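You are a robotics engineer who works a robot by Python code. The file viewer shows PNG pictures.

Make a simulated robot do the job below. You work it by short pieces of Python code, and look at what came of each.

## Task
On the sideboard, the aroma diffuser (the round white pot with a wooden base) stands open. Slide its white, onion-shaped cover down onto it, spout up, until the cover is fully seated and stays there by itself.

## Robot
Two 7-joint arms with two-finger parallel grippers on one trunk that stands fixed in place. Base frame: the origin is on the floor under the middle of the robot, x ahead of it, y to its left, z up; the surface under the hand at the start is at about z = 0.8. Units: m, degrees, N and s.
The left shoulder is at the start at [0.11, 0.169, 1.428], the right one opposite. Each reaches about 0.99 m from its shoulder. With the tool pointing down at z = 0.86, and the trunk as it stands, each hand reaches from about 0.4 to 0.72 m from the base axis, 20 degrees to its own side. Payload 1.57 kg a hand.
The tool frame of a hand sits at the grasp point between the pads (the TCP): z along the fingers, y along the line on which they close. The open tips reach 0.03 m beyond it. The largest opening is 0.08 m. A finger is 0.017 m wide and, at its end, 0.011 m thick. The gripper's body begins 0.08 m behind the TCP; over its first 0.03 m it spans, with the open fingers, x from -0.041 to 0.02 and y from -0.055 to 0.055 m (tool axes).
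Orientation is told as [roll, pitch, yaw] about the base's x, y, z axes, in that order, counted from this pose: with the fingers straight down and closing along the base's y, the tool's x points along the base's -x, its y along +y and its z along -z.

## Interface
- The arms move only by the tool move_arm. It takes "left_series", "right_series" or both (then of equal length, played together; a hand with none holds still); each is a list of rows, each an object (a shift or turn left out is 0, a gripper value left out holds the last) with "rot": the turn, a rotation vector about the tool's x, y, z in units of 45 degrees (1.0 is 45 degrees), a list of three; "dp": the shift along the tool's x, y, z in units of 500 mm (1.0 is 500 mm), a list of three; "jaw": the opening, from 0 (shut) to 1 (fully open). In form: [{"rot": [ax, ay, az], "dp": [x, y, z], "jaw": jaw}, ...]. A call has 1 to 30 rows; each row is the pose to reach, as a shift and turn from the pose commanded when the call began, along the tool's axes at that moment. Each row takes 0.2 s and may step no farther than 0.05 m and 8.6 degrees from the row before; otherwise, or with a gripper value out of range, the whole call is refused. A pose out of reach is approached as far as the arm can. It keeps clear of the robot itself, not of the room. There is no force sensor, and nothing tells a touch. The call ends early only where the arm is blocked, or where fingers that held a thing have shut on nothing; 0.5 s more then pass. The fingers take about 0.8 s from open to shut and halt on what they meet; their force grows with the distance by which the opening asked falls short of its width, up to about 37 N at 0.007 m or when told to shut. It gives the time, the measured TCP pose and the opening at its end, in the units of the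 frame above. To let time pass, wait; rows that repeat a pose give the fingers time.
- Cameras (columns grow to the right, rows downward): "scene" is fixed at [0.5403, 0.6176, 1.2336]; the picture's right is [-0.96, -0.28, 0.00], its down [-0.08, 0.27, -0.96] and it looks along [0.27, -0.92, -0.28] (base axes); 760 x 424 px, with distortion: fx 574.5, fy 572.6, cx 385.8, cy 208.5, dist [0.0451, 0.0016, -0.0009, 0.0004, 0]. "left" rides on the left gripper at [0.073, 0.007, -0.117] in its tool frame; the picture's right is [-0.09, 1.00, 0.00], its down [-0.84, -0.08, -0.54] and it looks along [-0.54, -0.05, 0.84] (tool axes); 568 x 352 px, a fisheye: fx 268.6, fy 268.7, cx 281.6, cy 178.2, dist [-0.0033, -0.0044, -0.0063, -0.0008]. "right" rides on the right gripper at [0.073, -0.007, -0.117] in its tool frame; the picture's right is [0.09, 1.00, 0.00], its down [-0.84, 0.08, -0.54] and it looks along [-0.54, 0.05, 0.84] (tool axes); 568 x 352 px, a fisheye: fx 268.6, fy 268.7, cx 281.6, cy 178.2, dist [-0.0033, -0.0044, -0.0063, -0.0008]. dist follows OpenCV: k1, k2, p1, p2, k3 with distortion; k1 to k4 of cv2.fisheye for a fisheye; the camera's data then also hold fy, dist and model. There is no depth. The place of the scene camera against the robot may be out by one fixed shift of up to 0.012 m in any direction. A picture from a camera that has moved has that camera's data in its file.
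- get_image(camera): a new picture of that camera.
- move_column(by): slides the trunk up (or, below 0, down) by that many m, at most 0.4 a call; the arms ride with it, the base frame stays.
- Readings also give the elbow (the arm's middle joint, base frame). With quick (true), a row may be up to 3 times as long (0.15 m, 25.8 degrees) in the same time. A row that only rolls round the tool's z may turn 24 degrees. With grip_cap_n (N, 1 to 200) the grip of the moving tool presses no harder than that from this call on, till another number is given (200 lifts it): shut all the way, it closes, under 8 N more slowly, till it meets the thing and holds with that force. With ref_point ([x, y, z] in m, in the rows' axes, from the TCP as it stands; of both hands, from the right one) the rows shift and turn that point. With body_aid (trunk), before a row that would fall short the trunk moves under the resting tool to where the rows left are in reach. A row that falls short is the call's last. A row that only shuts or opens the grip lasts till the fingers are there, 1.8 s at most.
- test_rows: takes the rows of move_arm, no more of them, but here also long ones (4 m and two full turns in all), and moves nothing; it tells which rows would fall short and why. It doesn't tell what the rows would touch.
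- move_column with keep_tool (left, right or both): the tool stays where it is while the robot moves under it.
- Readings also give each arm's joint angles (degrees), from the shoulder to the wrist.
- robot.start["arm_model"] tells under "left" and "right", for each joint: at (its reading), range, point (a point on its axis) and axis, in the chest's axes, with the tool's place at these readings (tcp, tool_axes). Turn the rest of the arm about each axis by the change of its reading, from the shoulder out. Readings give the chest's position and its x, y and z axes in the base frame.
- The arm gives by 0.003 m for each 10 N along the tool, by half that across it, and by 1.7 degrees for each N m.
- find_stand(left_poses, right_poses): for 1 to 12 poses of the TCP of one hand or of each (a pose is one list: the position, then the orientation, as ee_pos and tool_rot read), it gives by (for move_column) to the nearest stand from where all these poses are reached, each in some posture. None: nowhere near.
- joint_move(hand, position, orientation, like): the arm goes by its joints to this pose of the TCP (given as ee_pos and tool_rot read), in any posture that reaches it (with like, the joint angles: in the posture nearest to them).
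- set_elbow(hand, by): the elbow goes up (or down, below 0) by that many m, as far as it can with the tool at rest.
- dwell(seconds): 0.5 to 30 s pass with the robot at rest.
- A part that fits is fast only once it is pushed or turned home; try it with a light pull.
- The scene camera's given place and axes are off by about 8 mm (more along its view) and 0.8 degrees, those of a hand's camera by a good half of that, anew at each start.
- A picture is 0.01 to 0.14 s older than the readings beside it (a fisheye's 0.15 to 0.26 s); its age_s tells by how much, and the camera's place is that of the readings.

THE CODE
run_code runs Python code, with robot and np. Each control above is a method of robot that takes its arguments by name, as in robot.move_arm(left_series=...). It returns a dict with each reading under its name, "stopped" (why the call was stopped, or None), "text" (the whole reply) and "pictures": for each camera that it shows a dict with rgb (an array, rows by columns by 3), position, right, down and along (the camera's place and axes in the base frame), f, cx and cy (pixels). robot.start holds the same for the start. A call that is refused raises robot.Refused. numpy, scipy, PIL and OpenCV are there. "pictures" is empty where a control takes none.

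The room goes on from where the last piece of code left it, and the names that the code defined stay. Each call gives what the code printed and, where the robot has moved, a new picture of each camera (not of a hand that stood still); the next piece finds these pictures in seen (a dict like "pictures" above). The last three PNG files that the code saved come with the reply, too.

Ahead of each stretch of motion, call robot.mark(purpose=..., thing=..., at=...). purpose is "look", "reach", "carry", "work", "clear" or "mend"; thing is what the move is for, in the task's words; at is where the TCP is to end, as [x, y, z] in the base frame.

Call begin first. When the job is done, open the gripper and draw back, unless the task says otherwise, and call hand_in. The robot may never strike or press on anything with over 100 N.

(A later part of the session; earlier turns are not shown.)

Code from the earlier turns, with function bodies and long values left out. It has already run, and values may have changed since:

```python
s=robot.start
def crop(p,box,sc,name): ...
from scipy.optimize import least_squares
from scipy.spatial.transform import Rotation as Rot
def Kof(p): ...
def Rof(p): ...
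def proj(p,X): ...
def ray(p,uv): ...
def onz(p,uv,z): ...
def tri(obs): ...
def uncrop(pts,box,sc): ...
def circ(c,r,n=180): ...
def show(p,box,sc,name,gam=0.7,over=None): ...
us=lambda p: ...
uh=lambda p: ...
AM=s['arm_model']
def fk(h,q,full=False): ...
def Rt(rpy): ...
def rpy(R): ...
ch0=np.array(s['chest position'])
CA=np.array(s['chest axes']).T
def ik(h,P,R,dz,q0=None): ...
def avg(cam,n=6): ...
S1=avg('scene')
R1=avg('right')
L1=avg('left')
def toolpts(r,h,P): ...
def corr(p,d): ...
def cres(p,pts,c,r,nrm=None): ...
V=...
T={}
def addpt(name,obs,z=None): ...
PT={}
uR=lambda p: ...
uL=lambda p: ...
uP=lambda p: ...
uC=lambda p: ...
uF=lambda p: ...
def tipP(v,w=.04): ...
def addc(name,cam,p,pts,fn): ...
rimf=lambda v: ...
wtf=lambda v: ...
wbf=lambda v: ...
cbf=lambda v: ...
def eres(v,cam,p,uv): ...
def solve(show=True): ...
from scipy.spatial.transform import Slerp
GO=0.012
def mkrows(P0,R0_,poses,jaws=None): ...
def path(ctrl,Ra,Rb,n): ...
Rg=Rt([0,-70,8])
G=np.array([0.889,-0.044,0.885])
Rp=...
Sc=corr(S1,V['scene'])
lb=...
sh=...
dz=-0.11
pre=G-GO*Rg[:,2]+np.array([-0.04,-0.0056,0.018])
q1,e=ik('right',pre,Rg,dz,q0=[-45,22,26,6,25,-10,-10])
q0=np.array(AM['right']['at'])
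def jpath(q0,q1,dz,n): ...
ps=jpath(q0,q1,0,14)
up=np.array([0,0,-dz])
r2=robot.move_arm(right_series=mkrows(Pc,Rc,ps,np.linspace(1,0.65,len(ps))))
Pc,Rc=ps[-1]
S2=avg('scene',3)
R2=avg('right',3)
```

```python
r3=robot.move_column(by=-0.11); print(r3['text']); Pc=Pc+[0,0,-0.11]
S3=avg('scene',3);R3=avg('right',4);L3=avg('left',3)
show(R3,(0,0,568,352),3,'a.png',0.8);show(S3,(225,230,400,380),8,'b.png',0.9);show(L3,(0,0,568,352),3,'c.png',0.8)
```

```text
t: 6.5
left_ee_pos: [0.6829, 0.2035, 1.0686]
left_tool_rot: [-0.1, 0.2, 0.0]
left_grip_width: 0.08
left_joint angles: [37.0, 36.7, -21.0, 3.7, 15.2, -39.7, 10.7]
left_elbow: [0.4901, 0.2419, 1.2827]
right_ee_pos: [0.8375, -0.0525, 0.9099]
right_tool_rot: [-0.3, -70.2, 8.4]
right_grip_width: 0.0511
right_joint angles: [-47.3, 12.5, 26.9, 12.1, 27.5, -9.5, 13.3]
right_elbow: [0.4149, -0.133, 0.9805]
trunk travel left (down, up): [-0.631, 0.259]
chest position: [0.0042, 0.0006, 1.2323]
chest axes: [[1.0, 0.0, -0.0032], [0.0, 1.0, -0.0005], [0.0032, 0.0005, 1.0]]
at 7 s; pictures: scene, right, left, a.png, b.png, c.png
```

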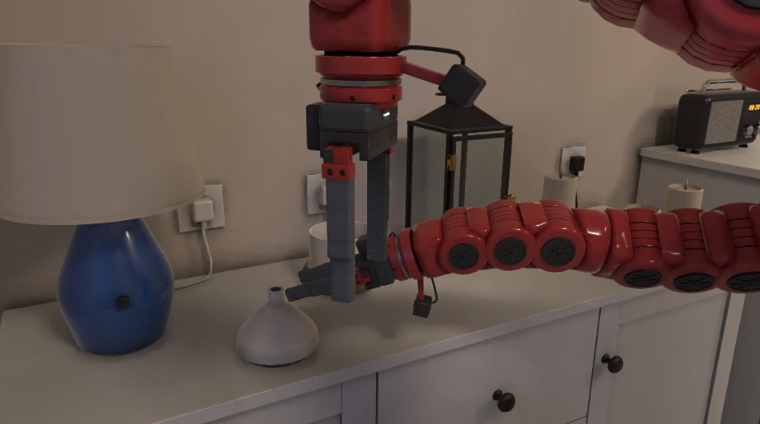

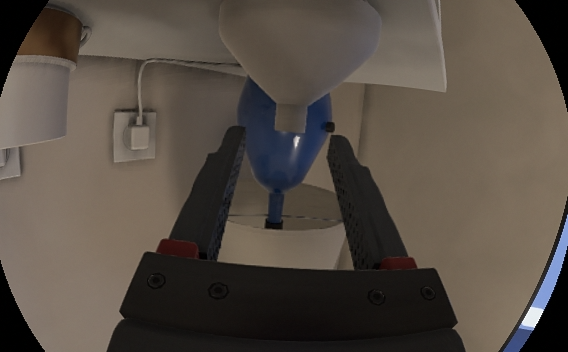

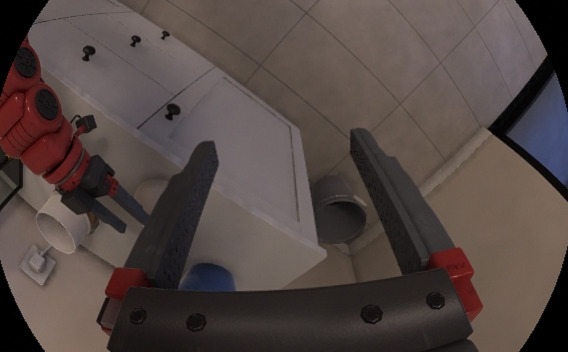

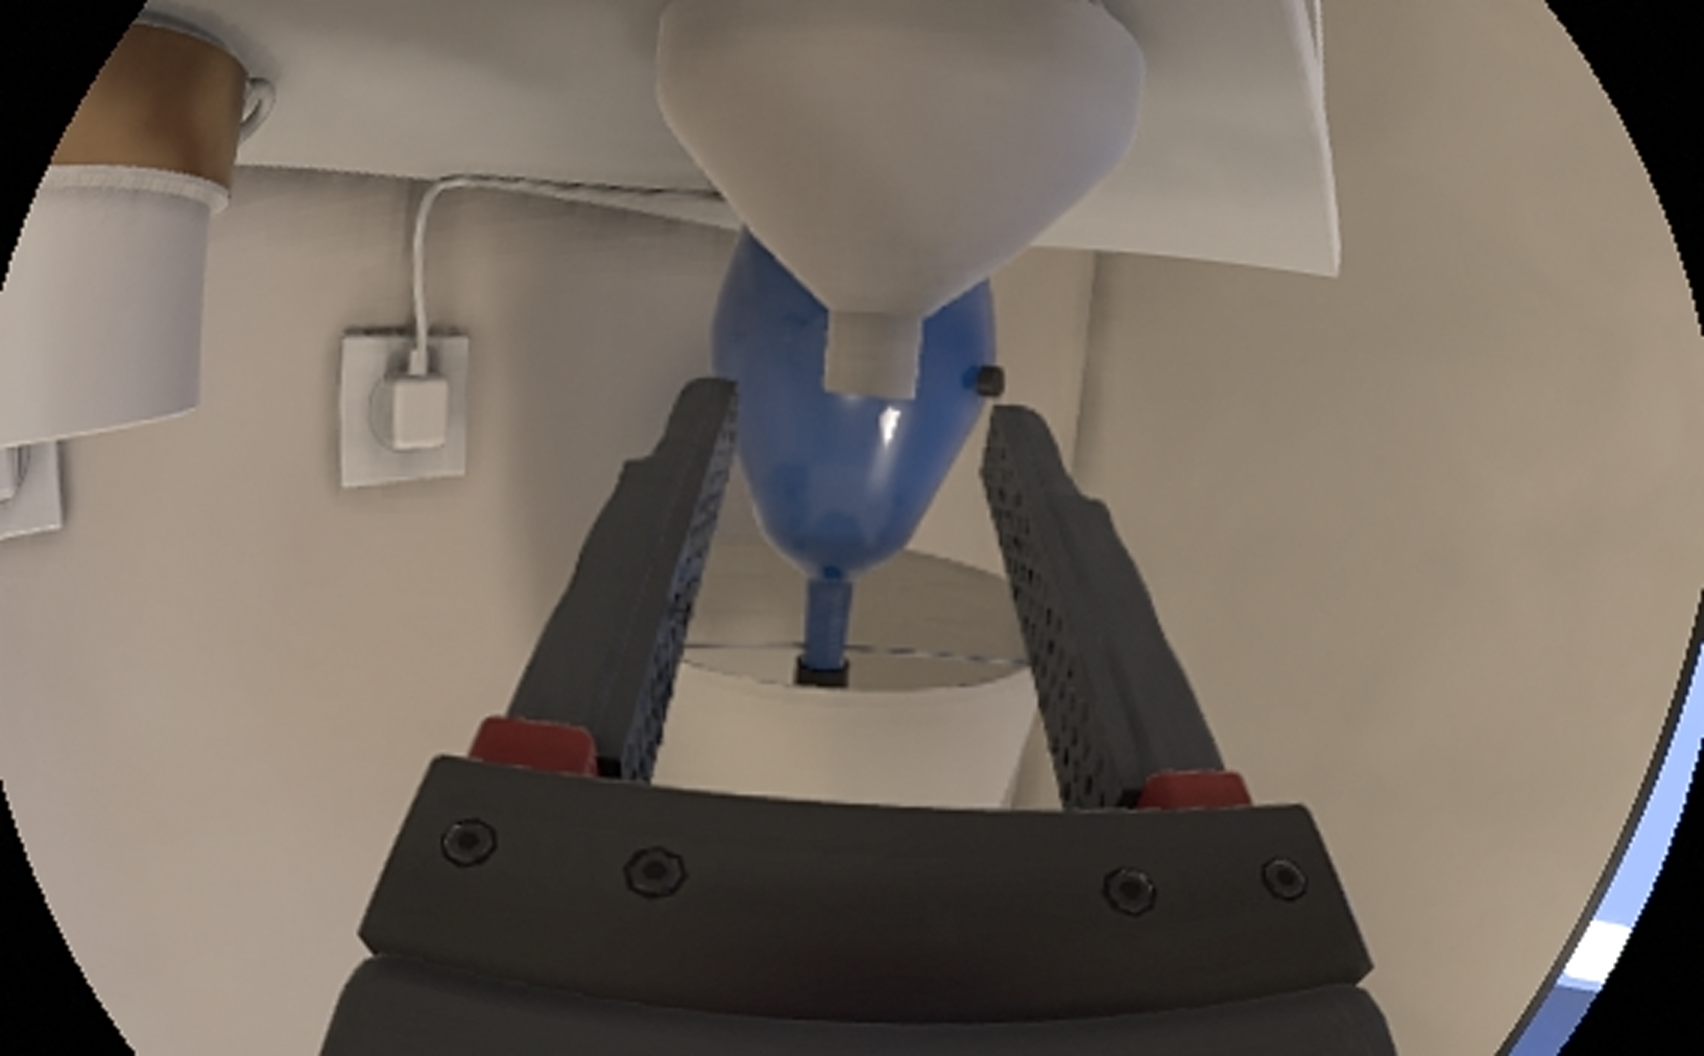

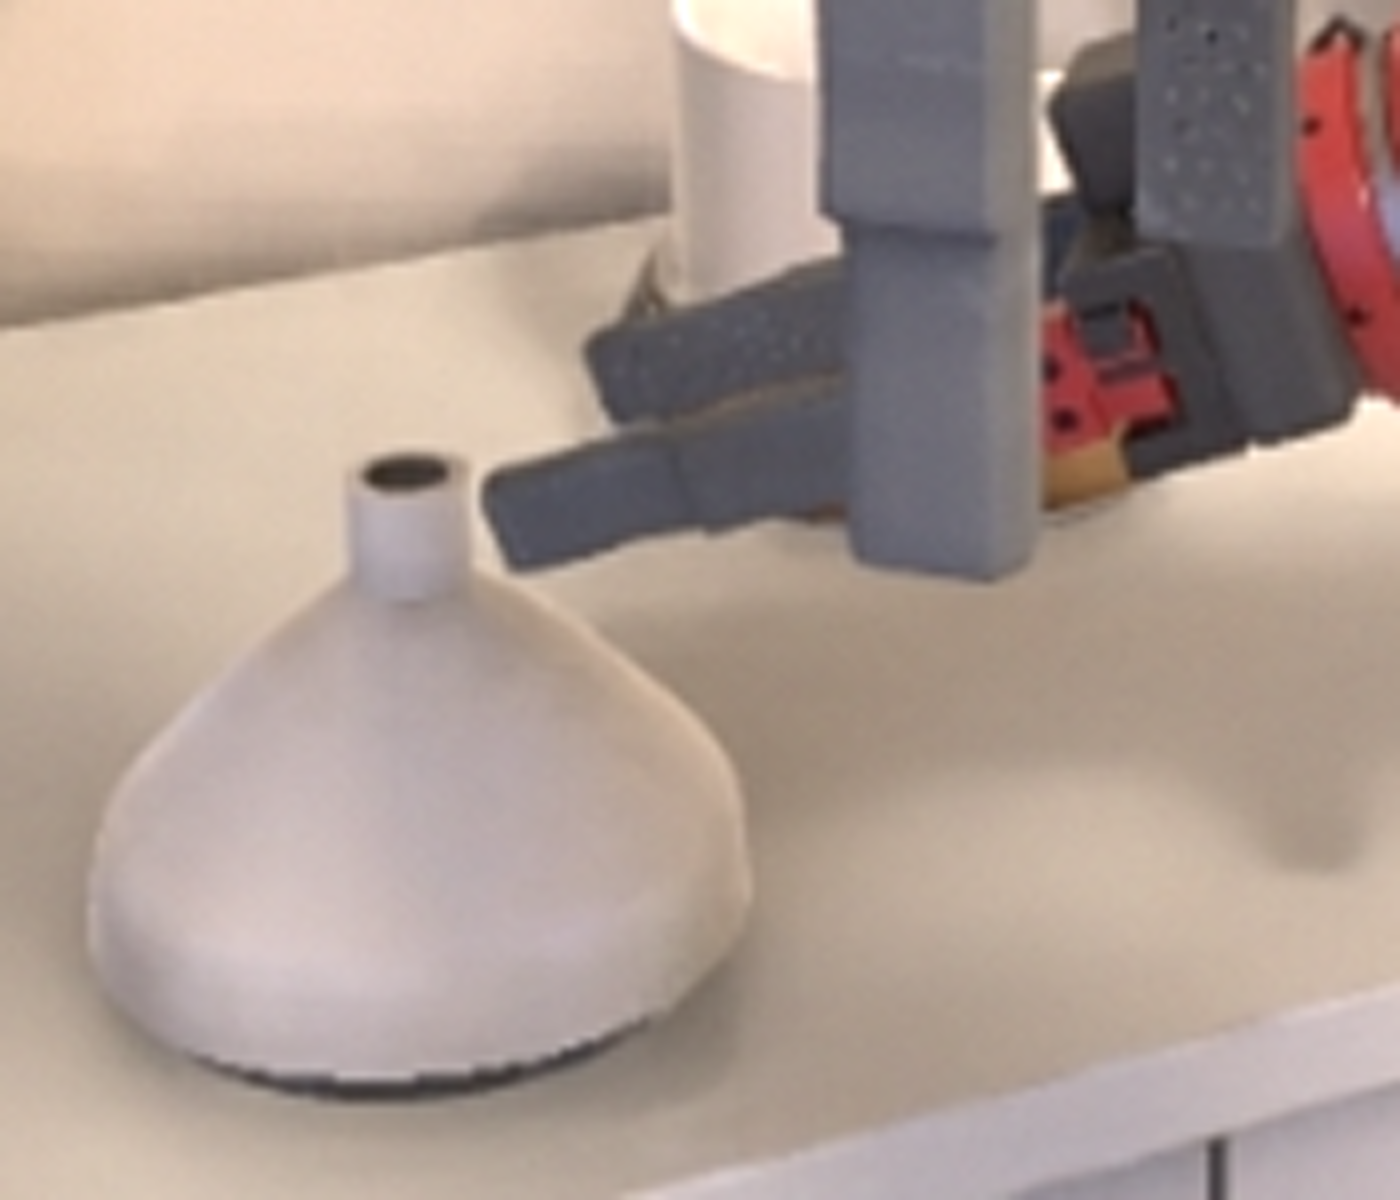

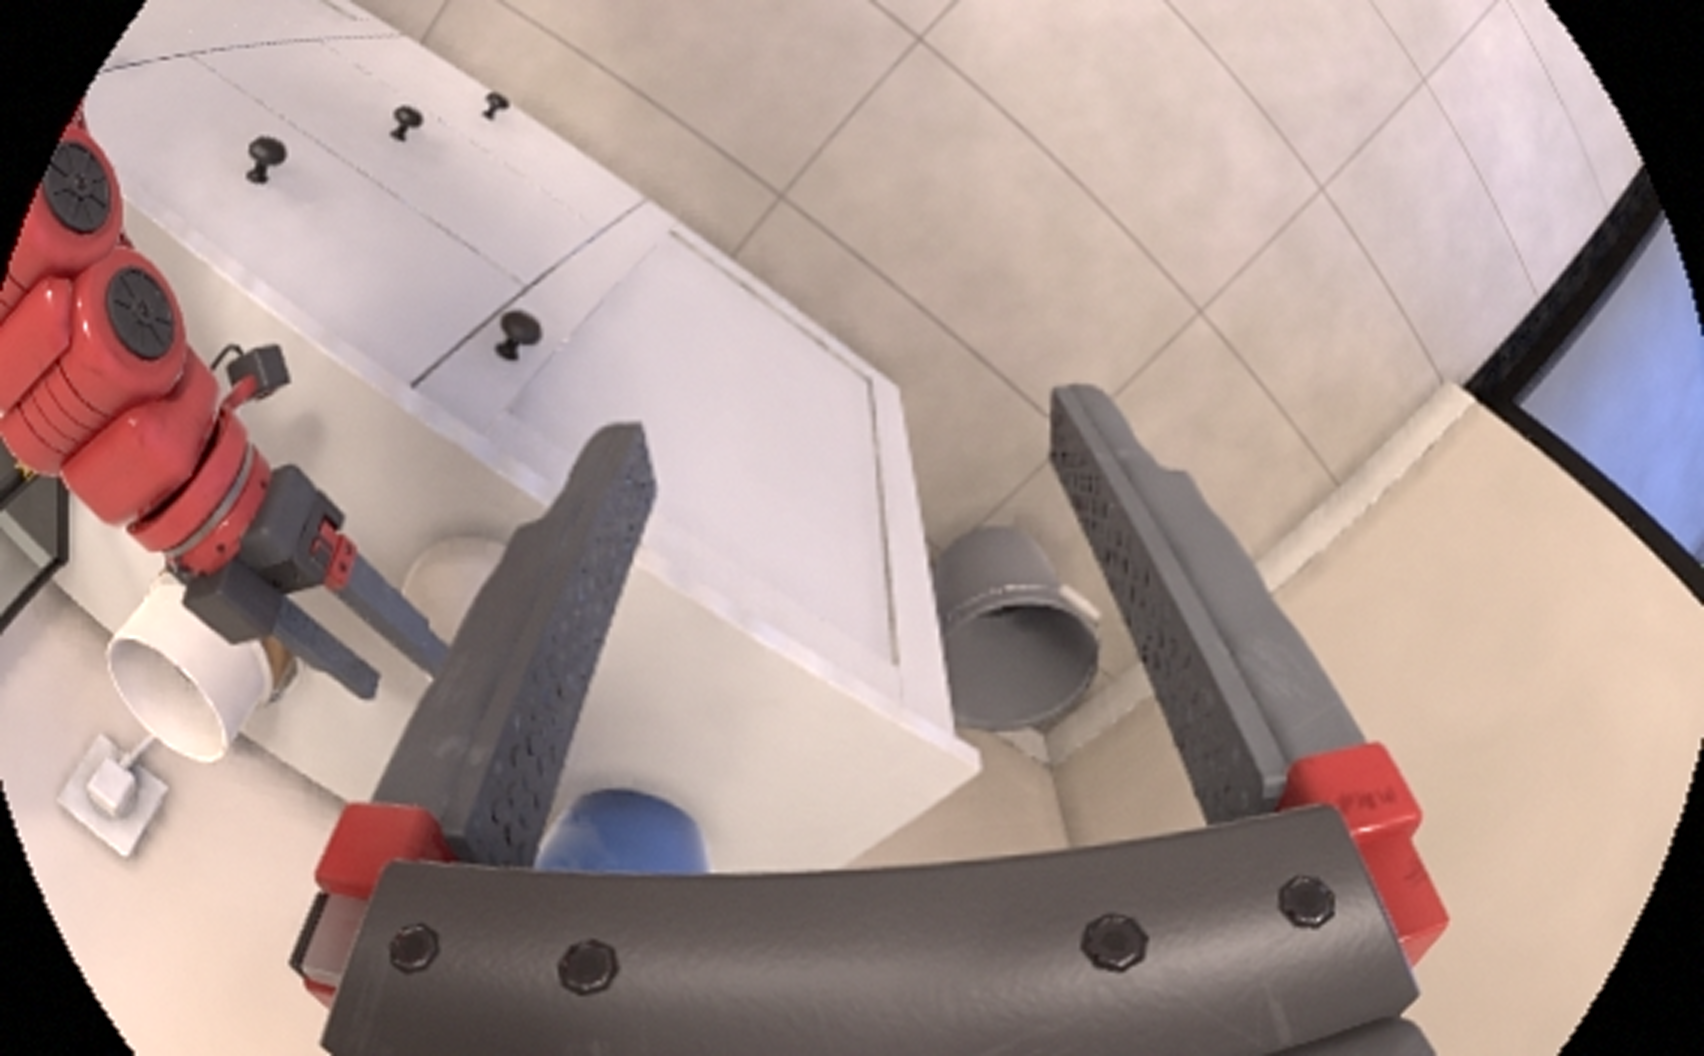

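```python
PT['lb']+= [('right',R2,uh((1013,160))),('right',R3,uh((992,381)))]
PT['k1']+= [('left',L3,uh((267,152)))]
PT['s1']+= [('left',L3,uh((57,799)))]
PT['s2']+= [('left',L3,uh((127,857))),('right',R2,uh((56,301))),('right',R3,uh((62,529)))]
PT['s3']+= [('left',L3,uh((168,787))),('right',R2,uh((76,128)))]
addpt('t1',[('scene',S1,us((555,461))),('right',R2,uh((344,289))),('right',R3,uh((341,487)))])
addpt('t2',[('scene',S1,us((562,566))),('right',R2,uh((361,142))),('right',R3,uh((343,336)))])
addpt('t3',[('scene',S1,us((449,580))),('right',R2,uh((485,157))),('right',R3,uh((468,337)))])
addpt('cn',[('right',R1,uh((1388,790))),('right',R2,uh((1343,108))),('right',R3,uh((1338,276))),('left',L3,uh((980,770))),('left',L1,uh((961,671)))],0)
def tipS(v,r,pts,uv,S): return (proj(corr(S,v['scene']),toolpts(r,'right',pts))-uv).ravel()
w=0.0256
T['tS2']=lambda v:tipS(v,r2,[[.0075,w+.009,.03],[-.0075,w+.007,.03],[-.0075,-w-.002,.03]],uncrop([(280,427),(257,372),(326,309)],(230,140),5),S2)
T['tS3']=lambda v:tipS(v,r3,[[.0075,w+.009,.03],[-.0075,w+.008,.03],[-.0075,-w-.001,.03]],uncrop([(512,575),(479,488),(583,350)],(225,230),8),S3)
T['tS3L']=lambda v:(proj(corr(S3,v['scene']),toolpts(r3,'left',[[0,-.04,.03],[0,.049,.03]]))-uncrop([(1207,245),(925,575)],(225,230),8)).ravel()
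T['tipR3']=lambda v:(proj(corr(R3,v['right']),toolpts(r3,'right',tipP(v,w)))-uh([(994,405),(979,473),(738,380),(736,450)])).ravel()[[0,1,2,4,5,6]]
def sil(p,uv,c,r):
    d=ray(p,uv); h=d[:,:2]/np.linalg.norm(d[:,:2],axis=1)[:,None]; e=np.array(c[:2])-p['position'][:2]
    return (np.abs(h[:,0]*e[1]-h[:,1]*e[0])-r)/np.linalg.norm(e)*np.linalg.norm(d[:,:2],axis=1)*p['f']
V['sp']=np.array([0.0107,0.874])
T['spsil']=lambda v:np.r_[sil(corr(R3,v['right']),uh([(828,322),(824,383),(922,326),(916,392)]),v['cov'],v['sp'][0]),sil(corr(S3,v['scene']),uncrop([(348,520),(472,520)],(225,230),8),v['cov'],v['sp'][0])]
addc('sptop','right',R3,uh([(870,397)]),lambda v:(np.r_[v['cov'],v['ctop']],v['sp'][0]))
addc('spbot','right',R3,uh([(875,314)]),lambda v:(np.r_[v['cov'],v['sp'][1]],v['sp'][0]))
addc('rimR3','right',R3,uh([(10,446),(100,432),(180,414)]),lambda v:(np.r_[v['pot'],v['rim'][0]],v['rim'][1]+.001))
addc('rimR2','right',R2,uh([(100,103),(170,92),(220,70),(232,47),(210,18),(175,4)]),rimf)
addc('rimL3','left',L3,uh([(110,662),(128,637),(170,655),(210,700),(225,742),(208,760),(165,745),(125,702)]),rimf)
addc('wtR3','right',R3,uh([(60,164),(130,165),(190,174),(222,185)]),wtf)
T['potsil']=lambda v:sil(corr(R3,v['right']),uh([(209,230),(199,395)]),v['pot'],v['rim'][1]+.001)
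solve()
def model(v): return np.r_[circ(*rimf(v),90),circ(*wtf(v),90),circ(*wbf(v),90)]
def cmodel(v): return np.r_[circ(*cbf(v),90),circ(np.r_[v['cov'],v['ctop']],v['sp'][0],30),circ(np.r_[v['cov'],v['sp'][1]],v['sp'][0],30),circ(np.r_[v['cov'],v['zt']],v['plug'][0],90)]
show(R3,(0,0,400,180),4.5,'a.png',0.9,[(proj(corr(R3,V['right']),np.r_[model(V),cmodel(V)]),(0,255,0))])
```

```text
scene [-0.0032  0.0041 -0.0156 -0.0022  0.0029 -0.0104] +- [0.0007 0.0007 0.0014 0.0009 0.0009 0.0017]
right [-0.0024  0.0023 -0.0024 -0.008  -0.0121 -0.0057] +- [0.0004 0.0005 0.0005 0.0018 0.0019 0.0015]
left [-0.0004  0.0015  0.0068 -0.0012  0.0052  0.0035] +- [0.0003 0.0005 0.0008 0.0019 0.0014 0.0012]
pot [ 0.8829 -0.2872] +- [0.0005 0.0005]
rim [0.9042 0.0572] +- [0.0004 0.0002]
wtop [0.8408 0.0641] +- [0.0005 0.0005]
wbot [0.8057 0.0631] +- [0.0009 0.0008]
cov [ 0.8919 -0.0433] +- [0.0005 0.0003]
ctop [0.8941] +- [0.0005]
cbot [0.809  0.0595] +- [0.0007 0.0005]
plug [0.0527] +- [0.0018]
zt [0.8002] +- [0.0012]
edge [0.7858 0.5687] +- [0.004 0.002]
fw [0.0082 0.0299] +- [0.0002 0.0004]
sp [0.0111 0.8741] +- [0.0002 0.0005]
{'prior': 0.58, 'l1': 0.65, 'l2': 0.11, 'l3': 0.14, 'lk': 0.06, 'lh': 0.14, 'lb': 0.48, 'k1': 0.25, 'k2': 0.24, 's1': 0.4, 's2': 0.31, 's3': 0.23, 'tipR': 0.58, 'tipL': 0.53, 'tipS': 0.51, 'rimS': 0.3, 'rimR': 0.33, 'rimL': 0.31, 'wtS': 0.19, 'wtR': 0.41, 'wtL': 0.38, 'wbS': 0.13, 'wbR': 0.4, 'wbL': 0.43, 'cbS': 0.3, 'cbL': 0.88, 'plS': 0.13, 'ctS': 0.31, 'edge': 0.25, 't1': 0.32, 't2': 0.5, 't3': 0.31, 'cn': 0.41, 'tS2': 0.3, 'tS3': 0.37, 'tS3L': 0.73, 'tipR3': 1.65, 'spsil': 0.21, 'sptop': 0.2, 'spbot': 0.0, 'rimR3': 0.2, 'rimR2': 0.33, 'rimL3': 0.56, 'wtR3': 0.05, 'potsil': 0.43}
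at 7 s; pictures: a.png
```

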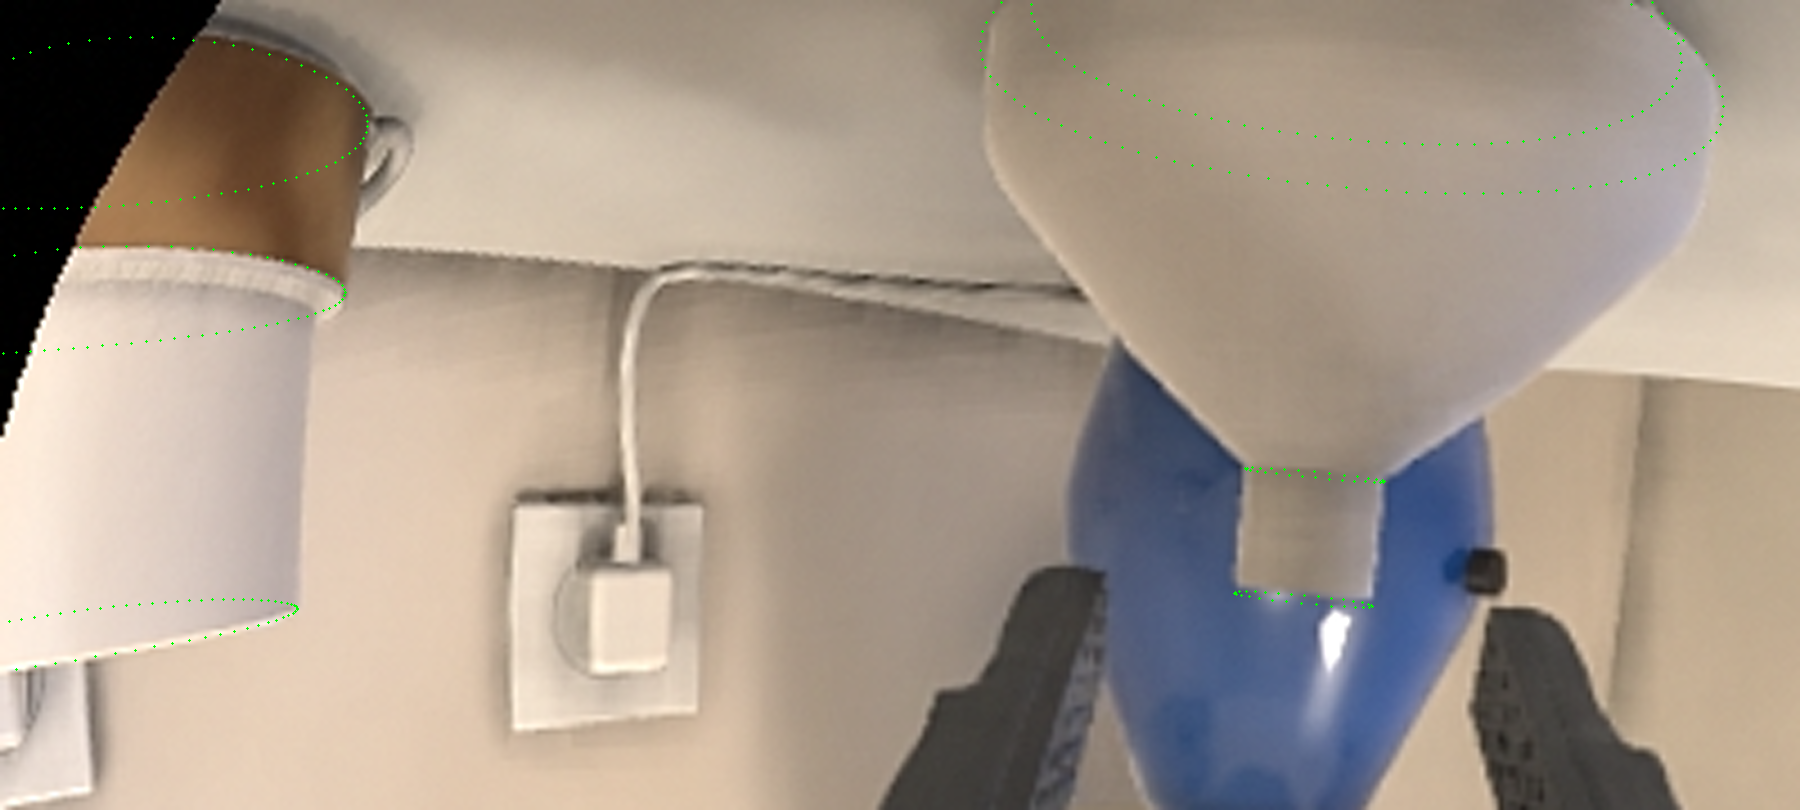

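```python
def cur(r): return np.array(r['right_ee_pos']),Rt(r['right_tool_rot'])
G=np.r_[V['cov'],0.8852]; Pg=G-GO*Rg[:,2]
P,R=cur(r3)
ps=path([P,Pg],R,Rg,6); rows=mkrows(P,R,ps,[0.65,0.65,0.6,0.55,0.5,0.5])
print(robot.test_rows(right_series=rows)['text'])
robot.mark(purpose='reach',thing='onion-shaped cover (its spout)',at=Pg.tolist())
r4=robot.move_arm(right_series=rows); print(r4['text'],Pg)
S4=avg('scene',3);R4=avg('right',3)
P,R=cur(r4); print('spout in tool',R.T@(G-P))
show(R4,(170,0,420,230),6,'a.png',0.9,[(proj(corr(R4,V['right']),cmodel(V)),(0,255,0))]);show(S4,(225,230,400,380),8,'b.png',0.9)
```

```text
every row is in reach
t: 8.2
left_ee_pos: [0.6832, 0.2038, 1.0681]
left_tool_rot: [-0.1, 0.2, 0.0]
left_grip_width: 0.08
left_joint angles: [37.0, 36.7, -21.0, 3.7, 15.2, -39.7, 10.8]
left_elbow: [0.4901, 0.2419, 1.2827]
right_ee_pos: [0.8813, -0.0426, 0.8883]
right_tool_rot: [-0.3, -70.2, 8.2]
right_grip_width: 0.0399
right_joint angles: [-35.5, 18.5, 16.7, 6.6, 25.1, -5.5, -7.4]
right_elbow: [0.4561, -0.0987, 0.9936]
right joints allow a turn about the tool's z of: [340.0, -180.0]
trunk travel left (down, up): [-0.631, 0.259]
chest position: [0.0046, 0.0007, 1.2323]
chest axes: [[1.0, 0.0001, -0.0035], [-0.0001, 1.0, -0.0006], [0.0035, 0.0006, 1.0]] [ 0.8807 -0.0449  0.8893]
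spout in tool [-0.0006 -0.0022  0.0108]
at 8 s; pictures: scene, right, a.png, b.png
```

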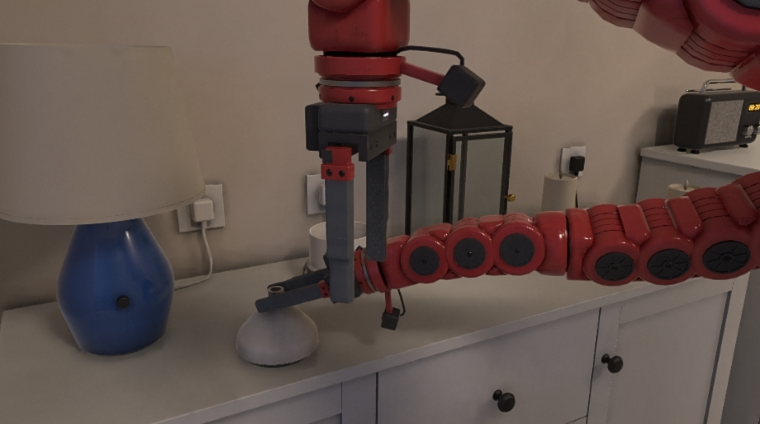

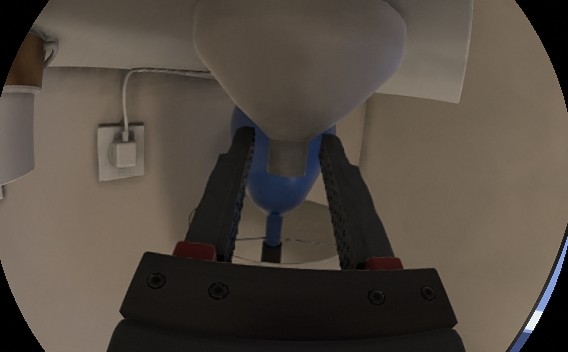

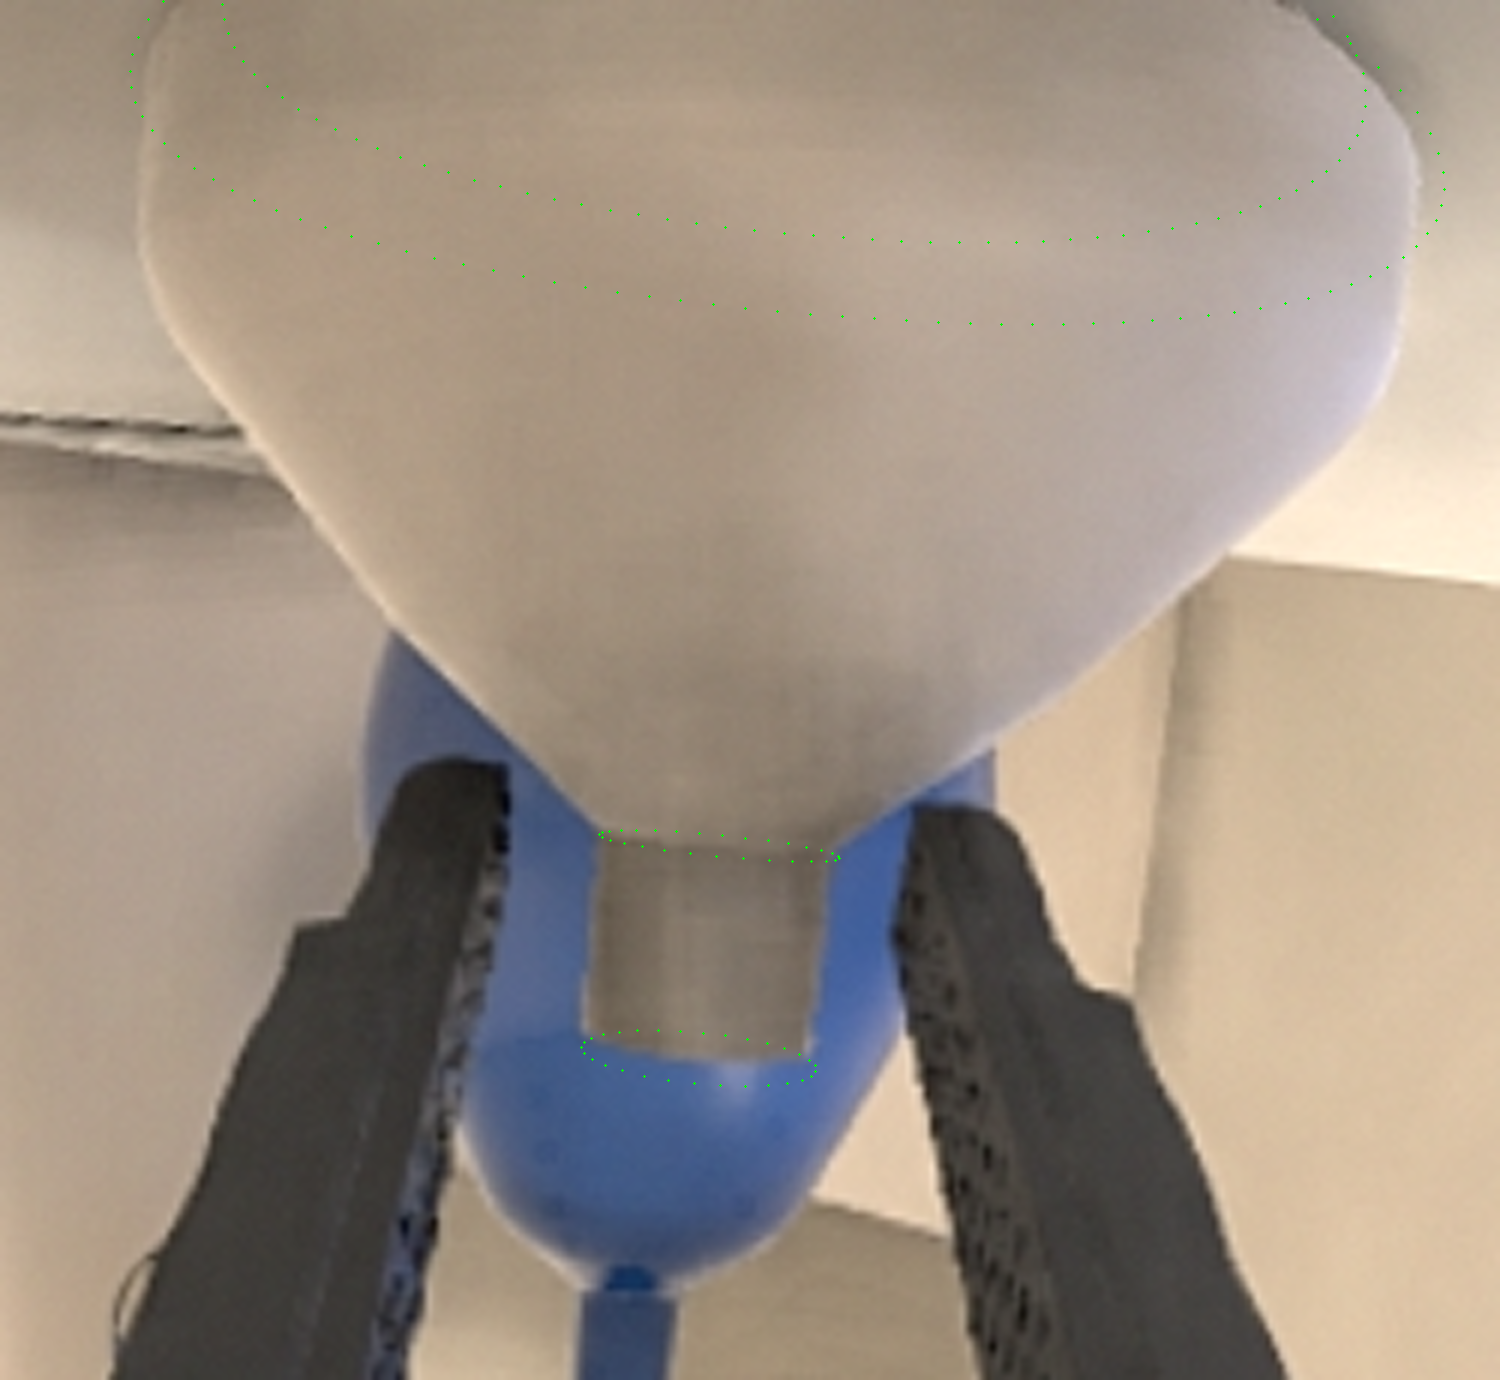

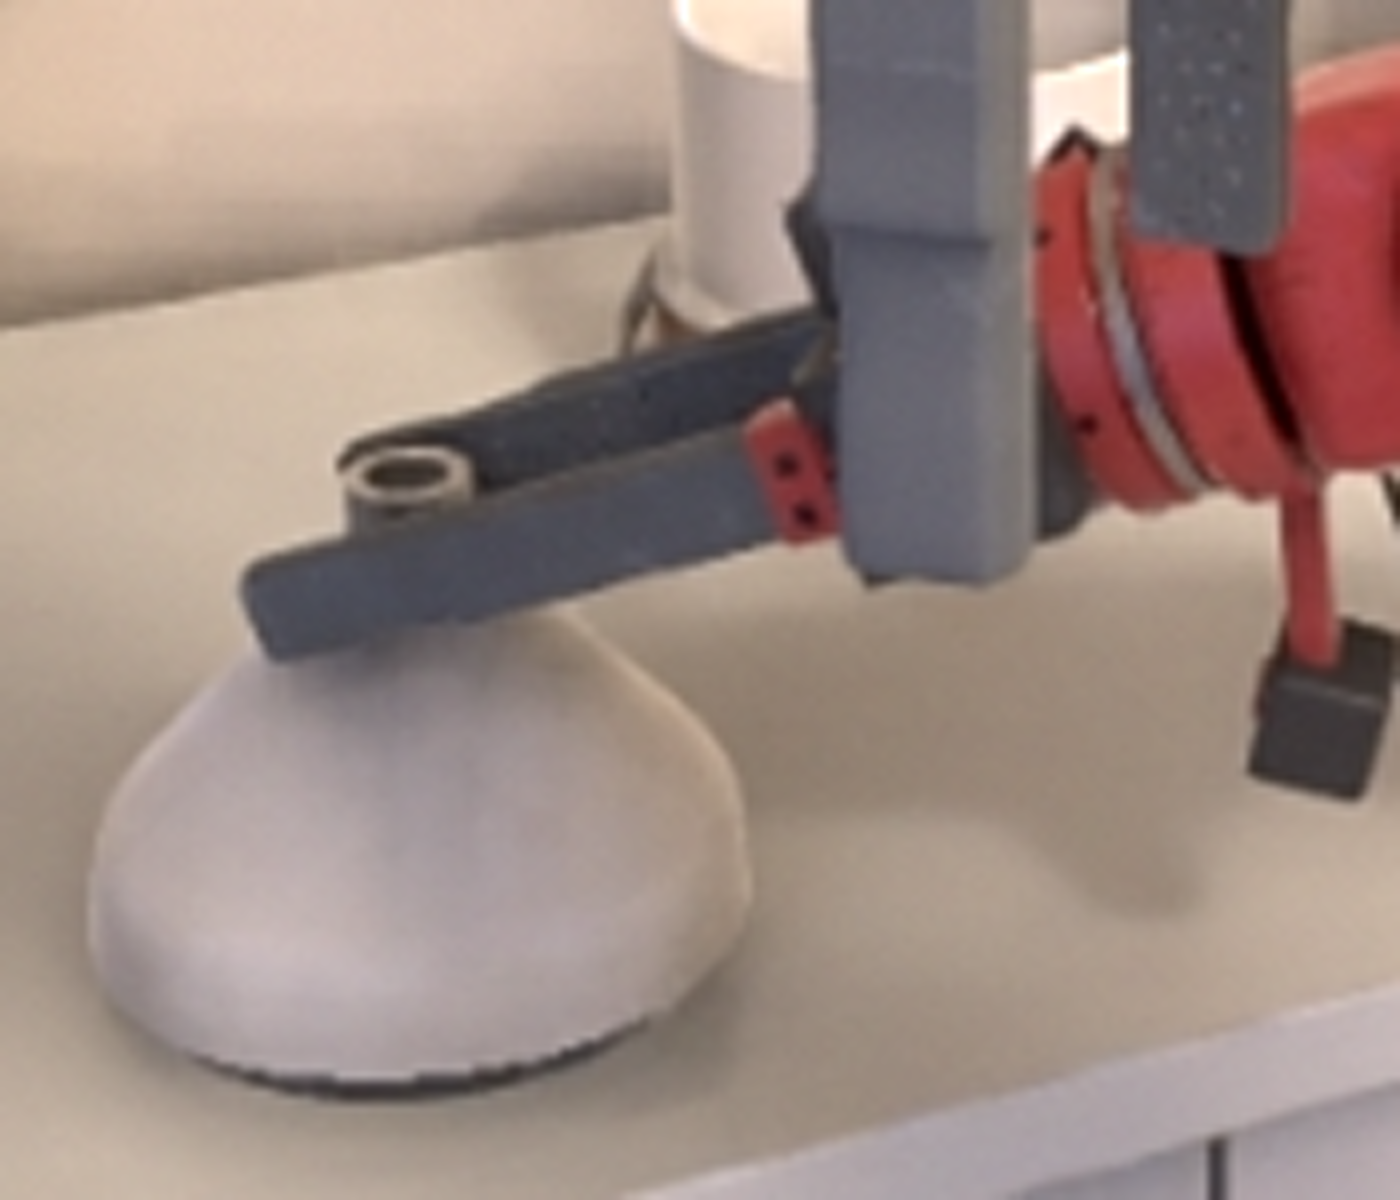

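```python
r5=robot.move_arm(right_series=[{'jaw':0.0}]); print(r5['text'])
S5=avg('scene',3);R5=avg('right',3)
show(R5,(170,0,420,230),6,'a.png',0.9,[(proj(corr(R5,V['right']),cmodel(V)),(0,255,0))]);show(S5,(225,230,400,380),8,'b.png',0.9,[(proj(corr(S5,V['scene']),cmodel(V)),(0,255,0))])
```

```text
t: 9.0
left_ee_pos: [0.6832, 0.2036, 1.0681]
left_tool_rot: [-0.1, 0.2, 0.0]
left_grip_width: 0.08
left_joint angles: [37.0, 36.7, -21.0, 3.7, 15.2, -39.7, 10.8]
left_elbow: [0.4901, 0.2419, 1.2827]
right_ee_pos: [0.8814, -0.0428, 0.8888]
right_tool_rot: [0.0, -70.1, 7.9]
right_grip_width: 0.0209
right_joint angles: [-35.4, 18.5, 16.7, 6.6, 25.1, -5.5, -7.3]
right_elbow: [0.4561, -0.0987, 0.9936]
right joints allow a turn about the tool's z of: [340.0, -180.0]
trunk travel left (down, up): [-0.631, 0.259]
chest position: [0.0044, 0.0006, 1.2323]
chest axes: [[1.0, 0.0, -0.0033], [0.0, 1.0, -0.0006], [0.0033, 0.0006, 1.0]]
at 9 s; pictures: scene, right, a.png, b.png
```

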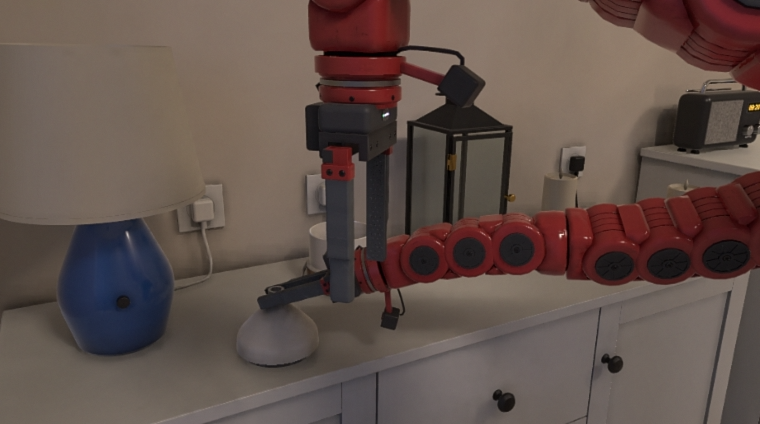

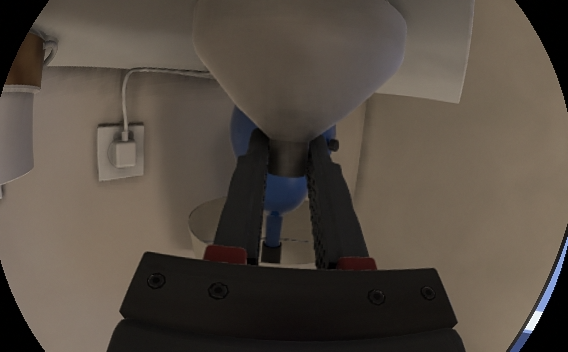

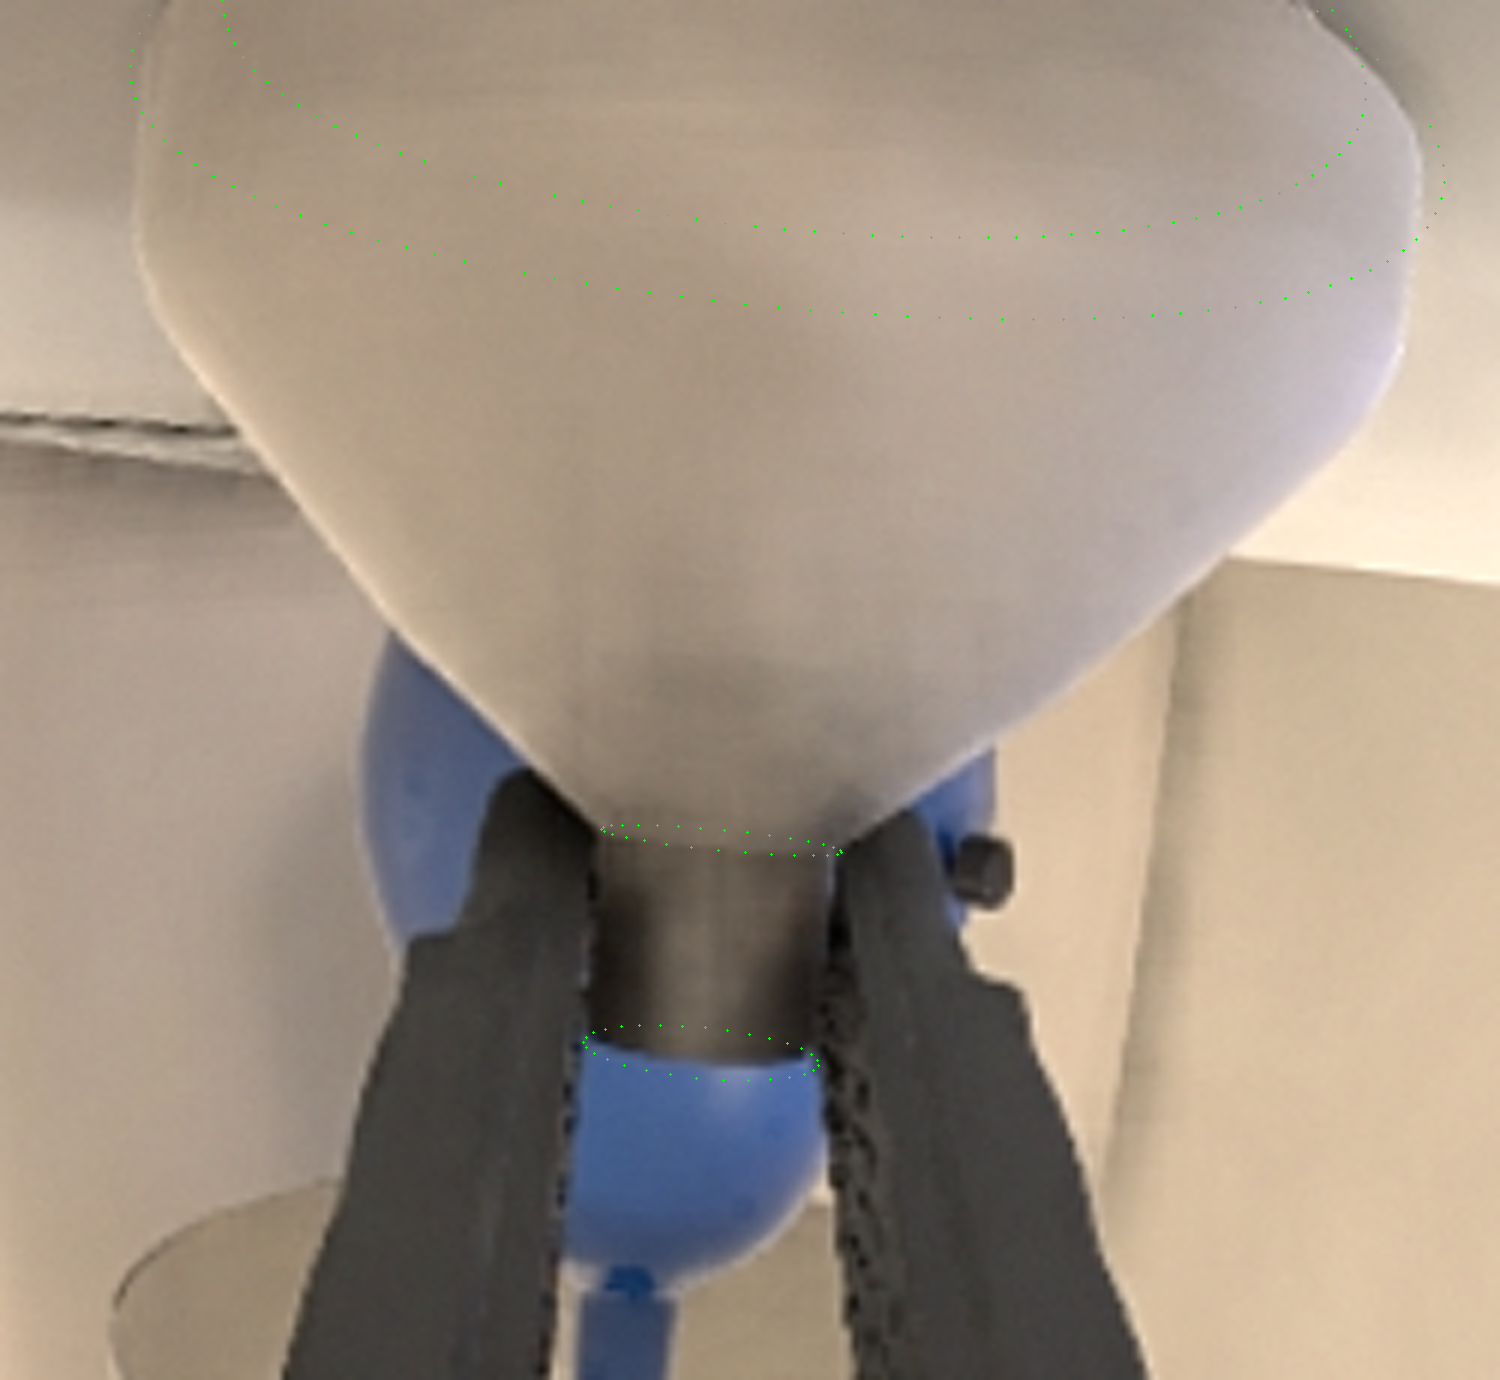

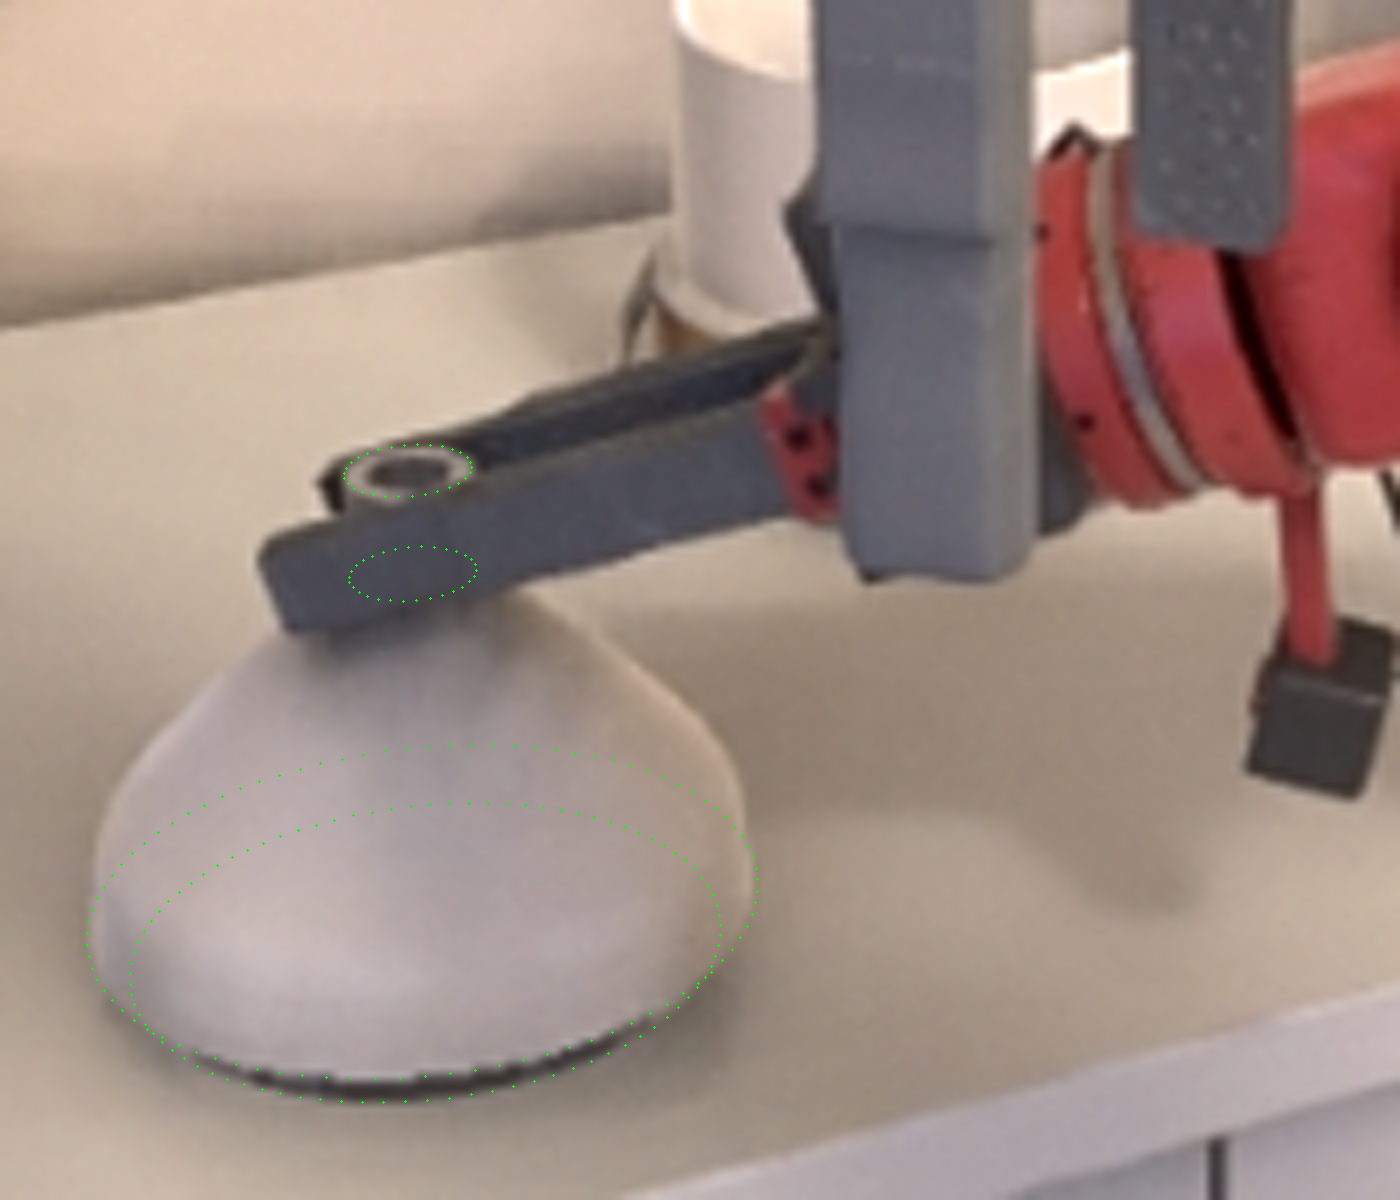

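```python
for d in (-0.01,-0.02,-0.03):
    print(d,[ik('right',np.r_[V['pot'],z]-GO*Rp[:,2],Rp,d,q0=[-20,20,20,8,25,-10,-8]) for z in (0.98,0.96)])
robot.mark(purpose='carry',thing='onion-shaped cover',at=(np.r_[V['pot'],0.981]-GO*Rp[:,2]).tolist())
r6=robot.move_column(by=0.085); print(r6['text'])
S6=avg('scene',4);R6=avg('right',3);L6=avg('left',3)
show(R6,(0,0,568,352),3,'a.png',0.8);show(S6,(220,210,390,330),9,'b.png',1.0)
```

```text
-0.01 [(array([-16.4585,  19.116 ,  17.4676,   8.7672,  25.7468,  -9.0782,  -8.0463]), np.float64(3.5453005554951445e-05)), (array([-9.1898, 19.9131, 11.8817,  7.2132, 20.8104, -7.0033, -9.6842]), np.float64(0.0002682464057563816))]
-0.02 [(array([-18.7333,  18.9319,  19.2652,   9.2778,  26.8599,  -9.8635,  -6.9693]), np.float64(1.3097400238850595e-05)), (array([-13.5232,  19.4044,  15.2041,   8.1313,  24.118 ,  -8.1752,  -9.147 ]), np.float64(9.005178534758649e-05))]
-0.03 [(array([-20.5842,  18.8143,  20.7726,   9.7212,  27.6965, -10.5851,  -5.9686]), np.float64(2.330679934883038e-05)), (array([-16.4585,  19.116 ,  17.4676,   8.7672,  25.7468,  -9.0782,  -8.0463]), np.float64(3.5453005554951445e-05))]
t: 10.7
left_ee_pos: [0.683, 0.2037, 1.1535]
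left_tool_rot: [0.0, 0.3, 0.0]
left_grip_width: 0.08
left_joint angles: [37.1, 36.5, -21.0, 3.9, 14.9, -39.8, 10.8]
left_elbow: [0.4885, 0.2402, 1.3706]
right_ee_pos: [0.8813, -0.0434, 0.9721]
right_tool_rot: [-0.4, -70.0, 8.3]
right_grip_width: 0.0209
right_joint angles: [-35.4, 18.5, 16.6, 6.5, 25.2, -5.4, -7.6]
right_elbow: [0.4538, -0.0959, 1.0764]
trunk travel left (down, up): [-0.716, 0.174]
chest position: [0.0039, 0.0004, 1.3178]
chest axes: [[1.0, 0.0, -0.0039], [0.0, 1.0, -0.0006], [0.0039, 0.0006, 1.0]]
at 11 s; pictures: scene, right, left, a.png, b.png
```

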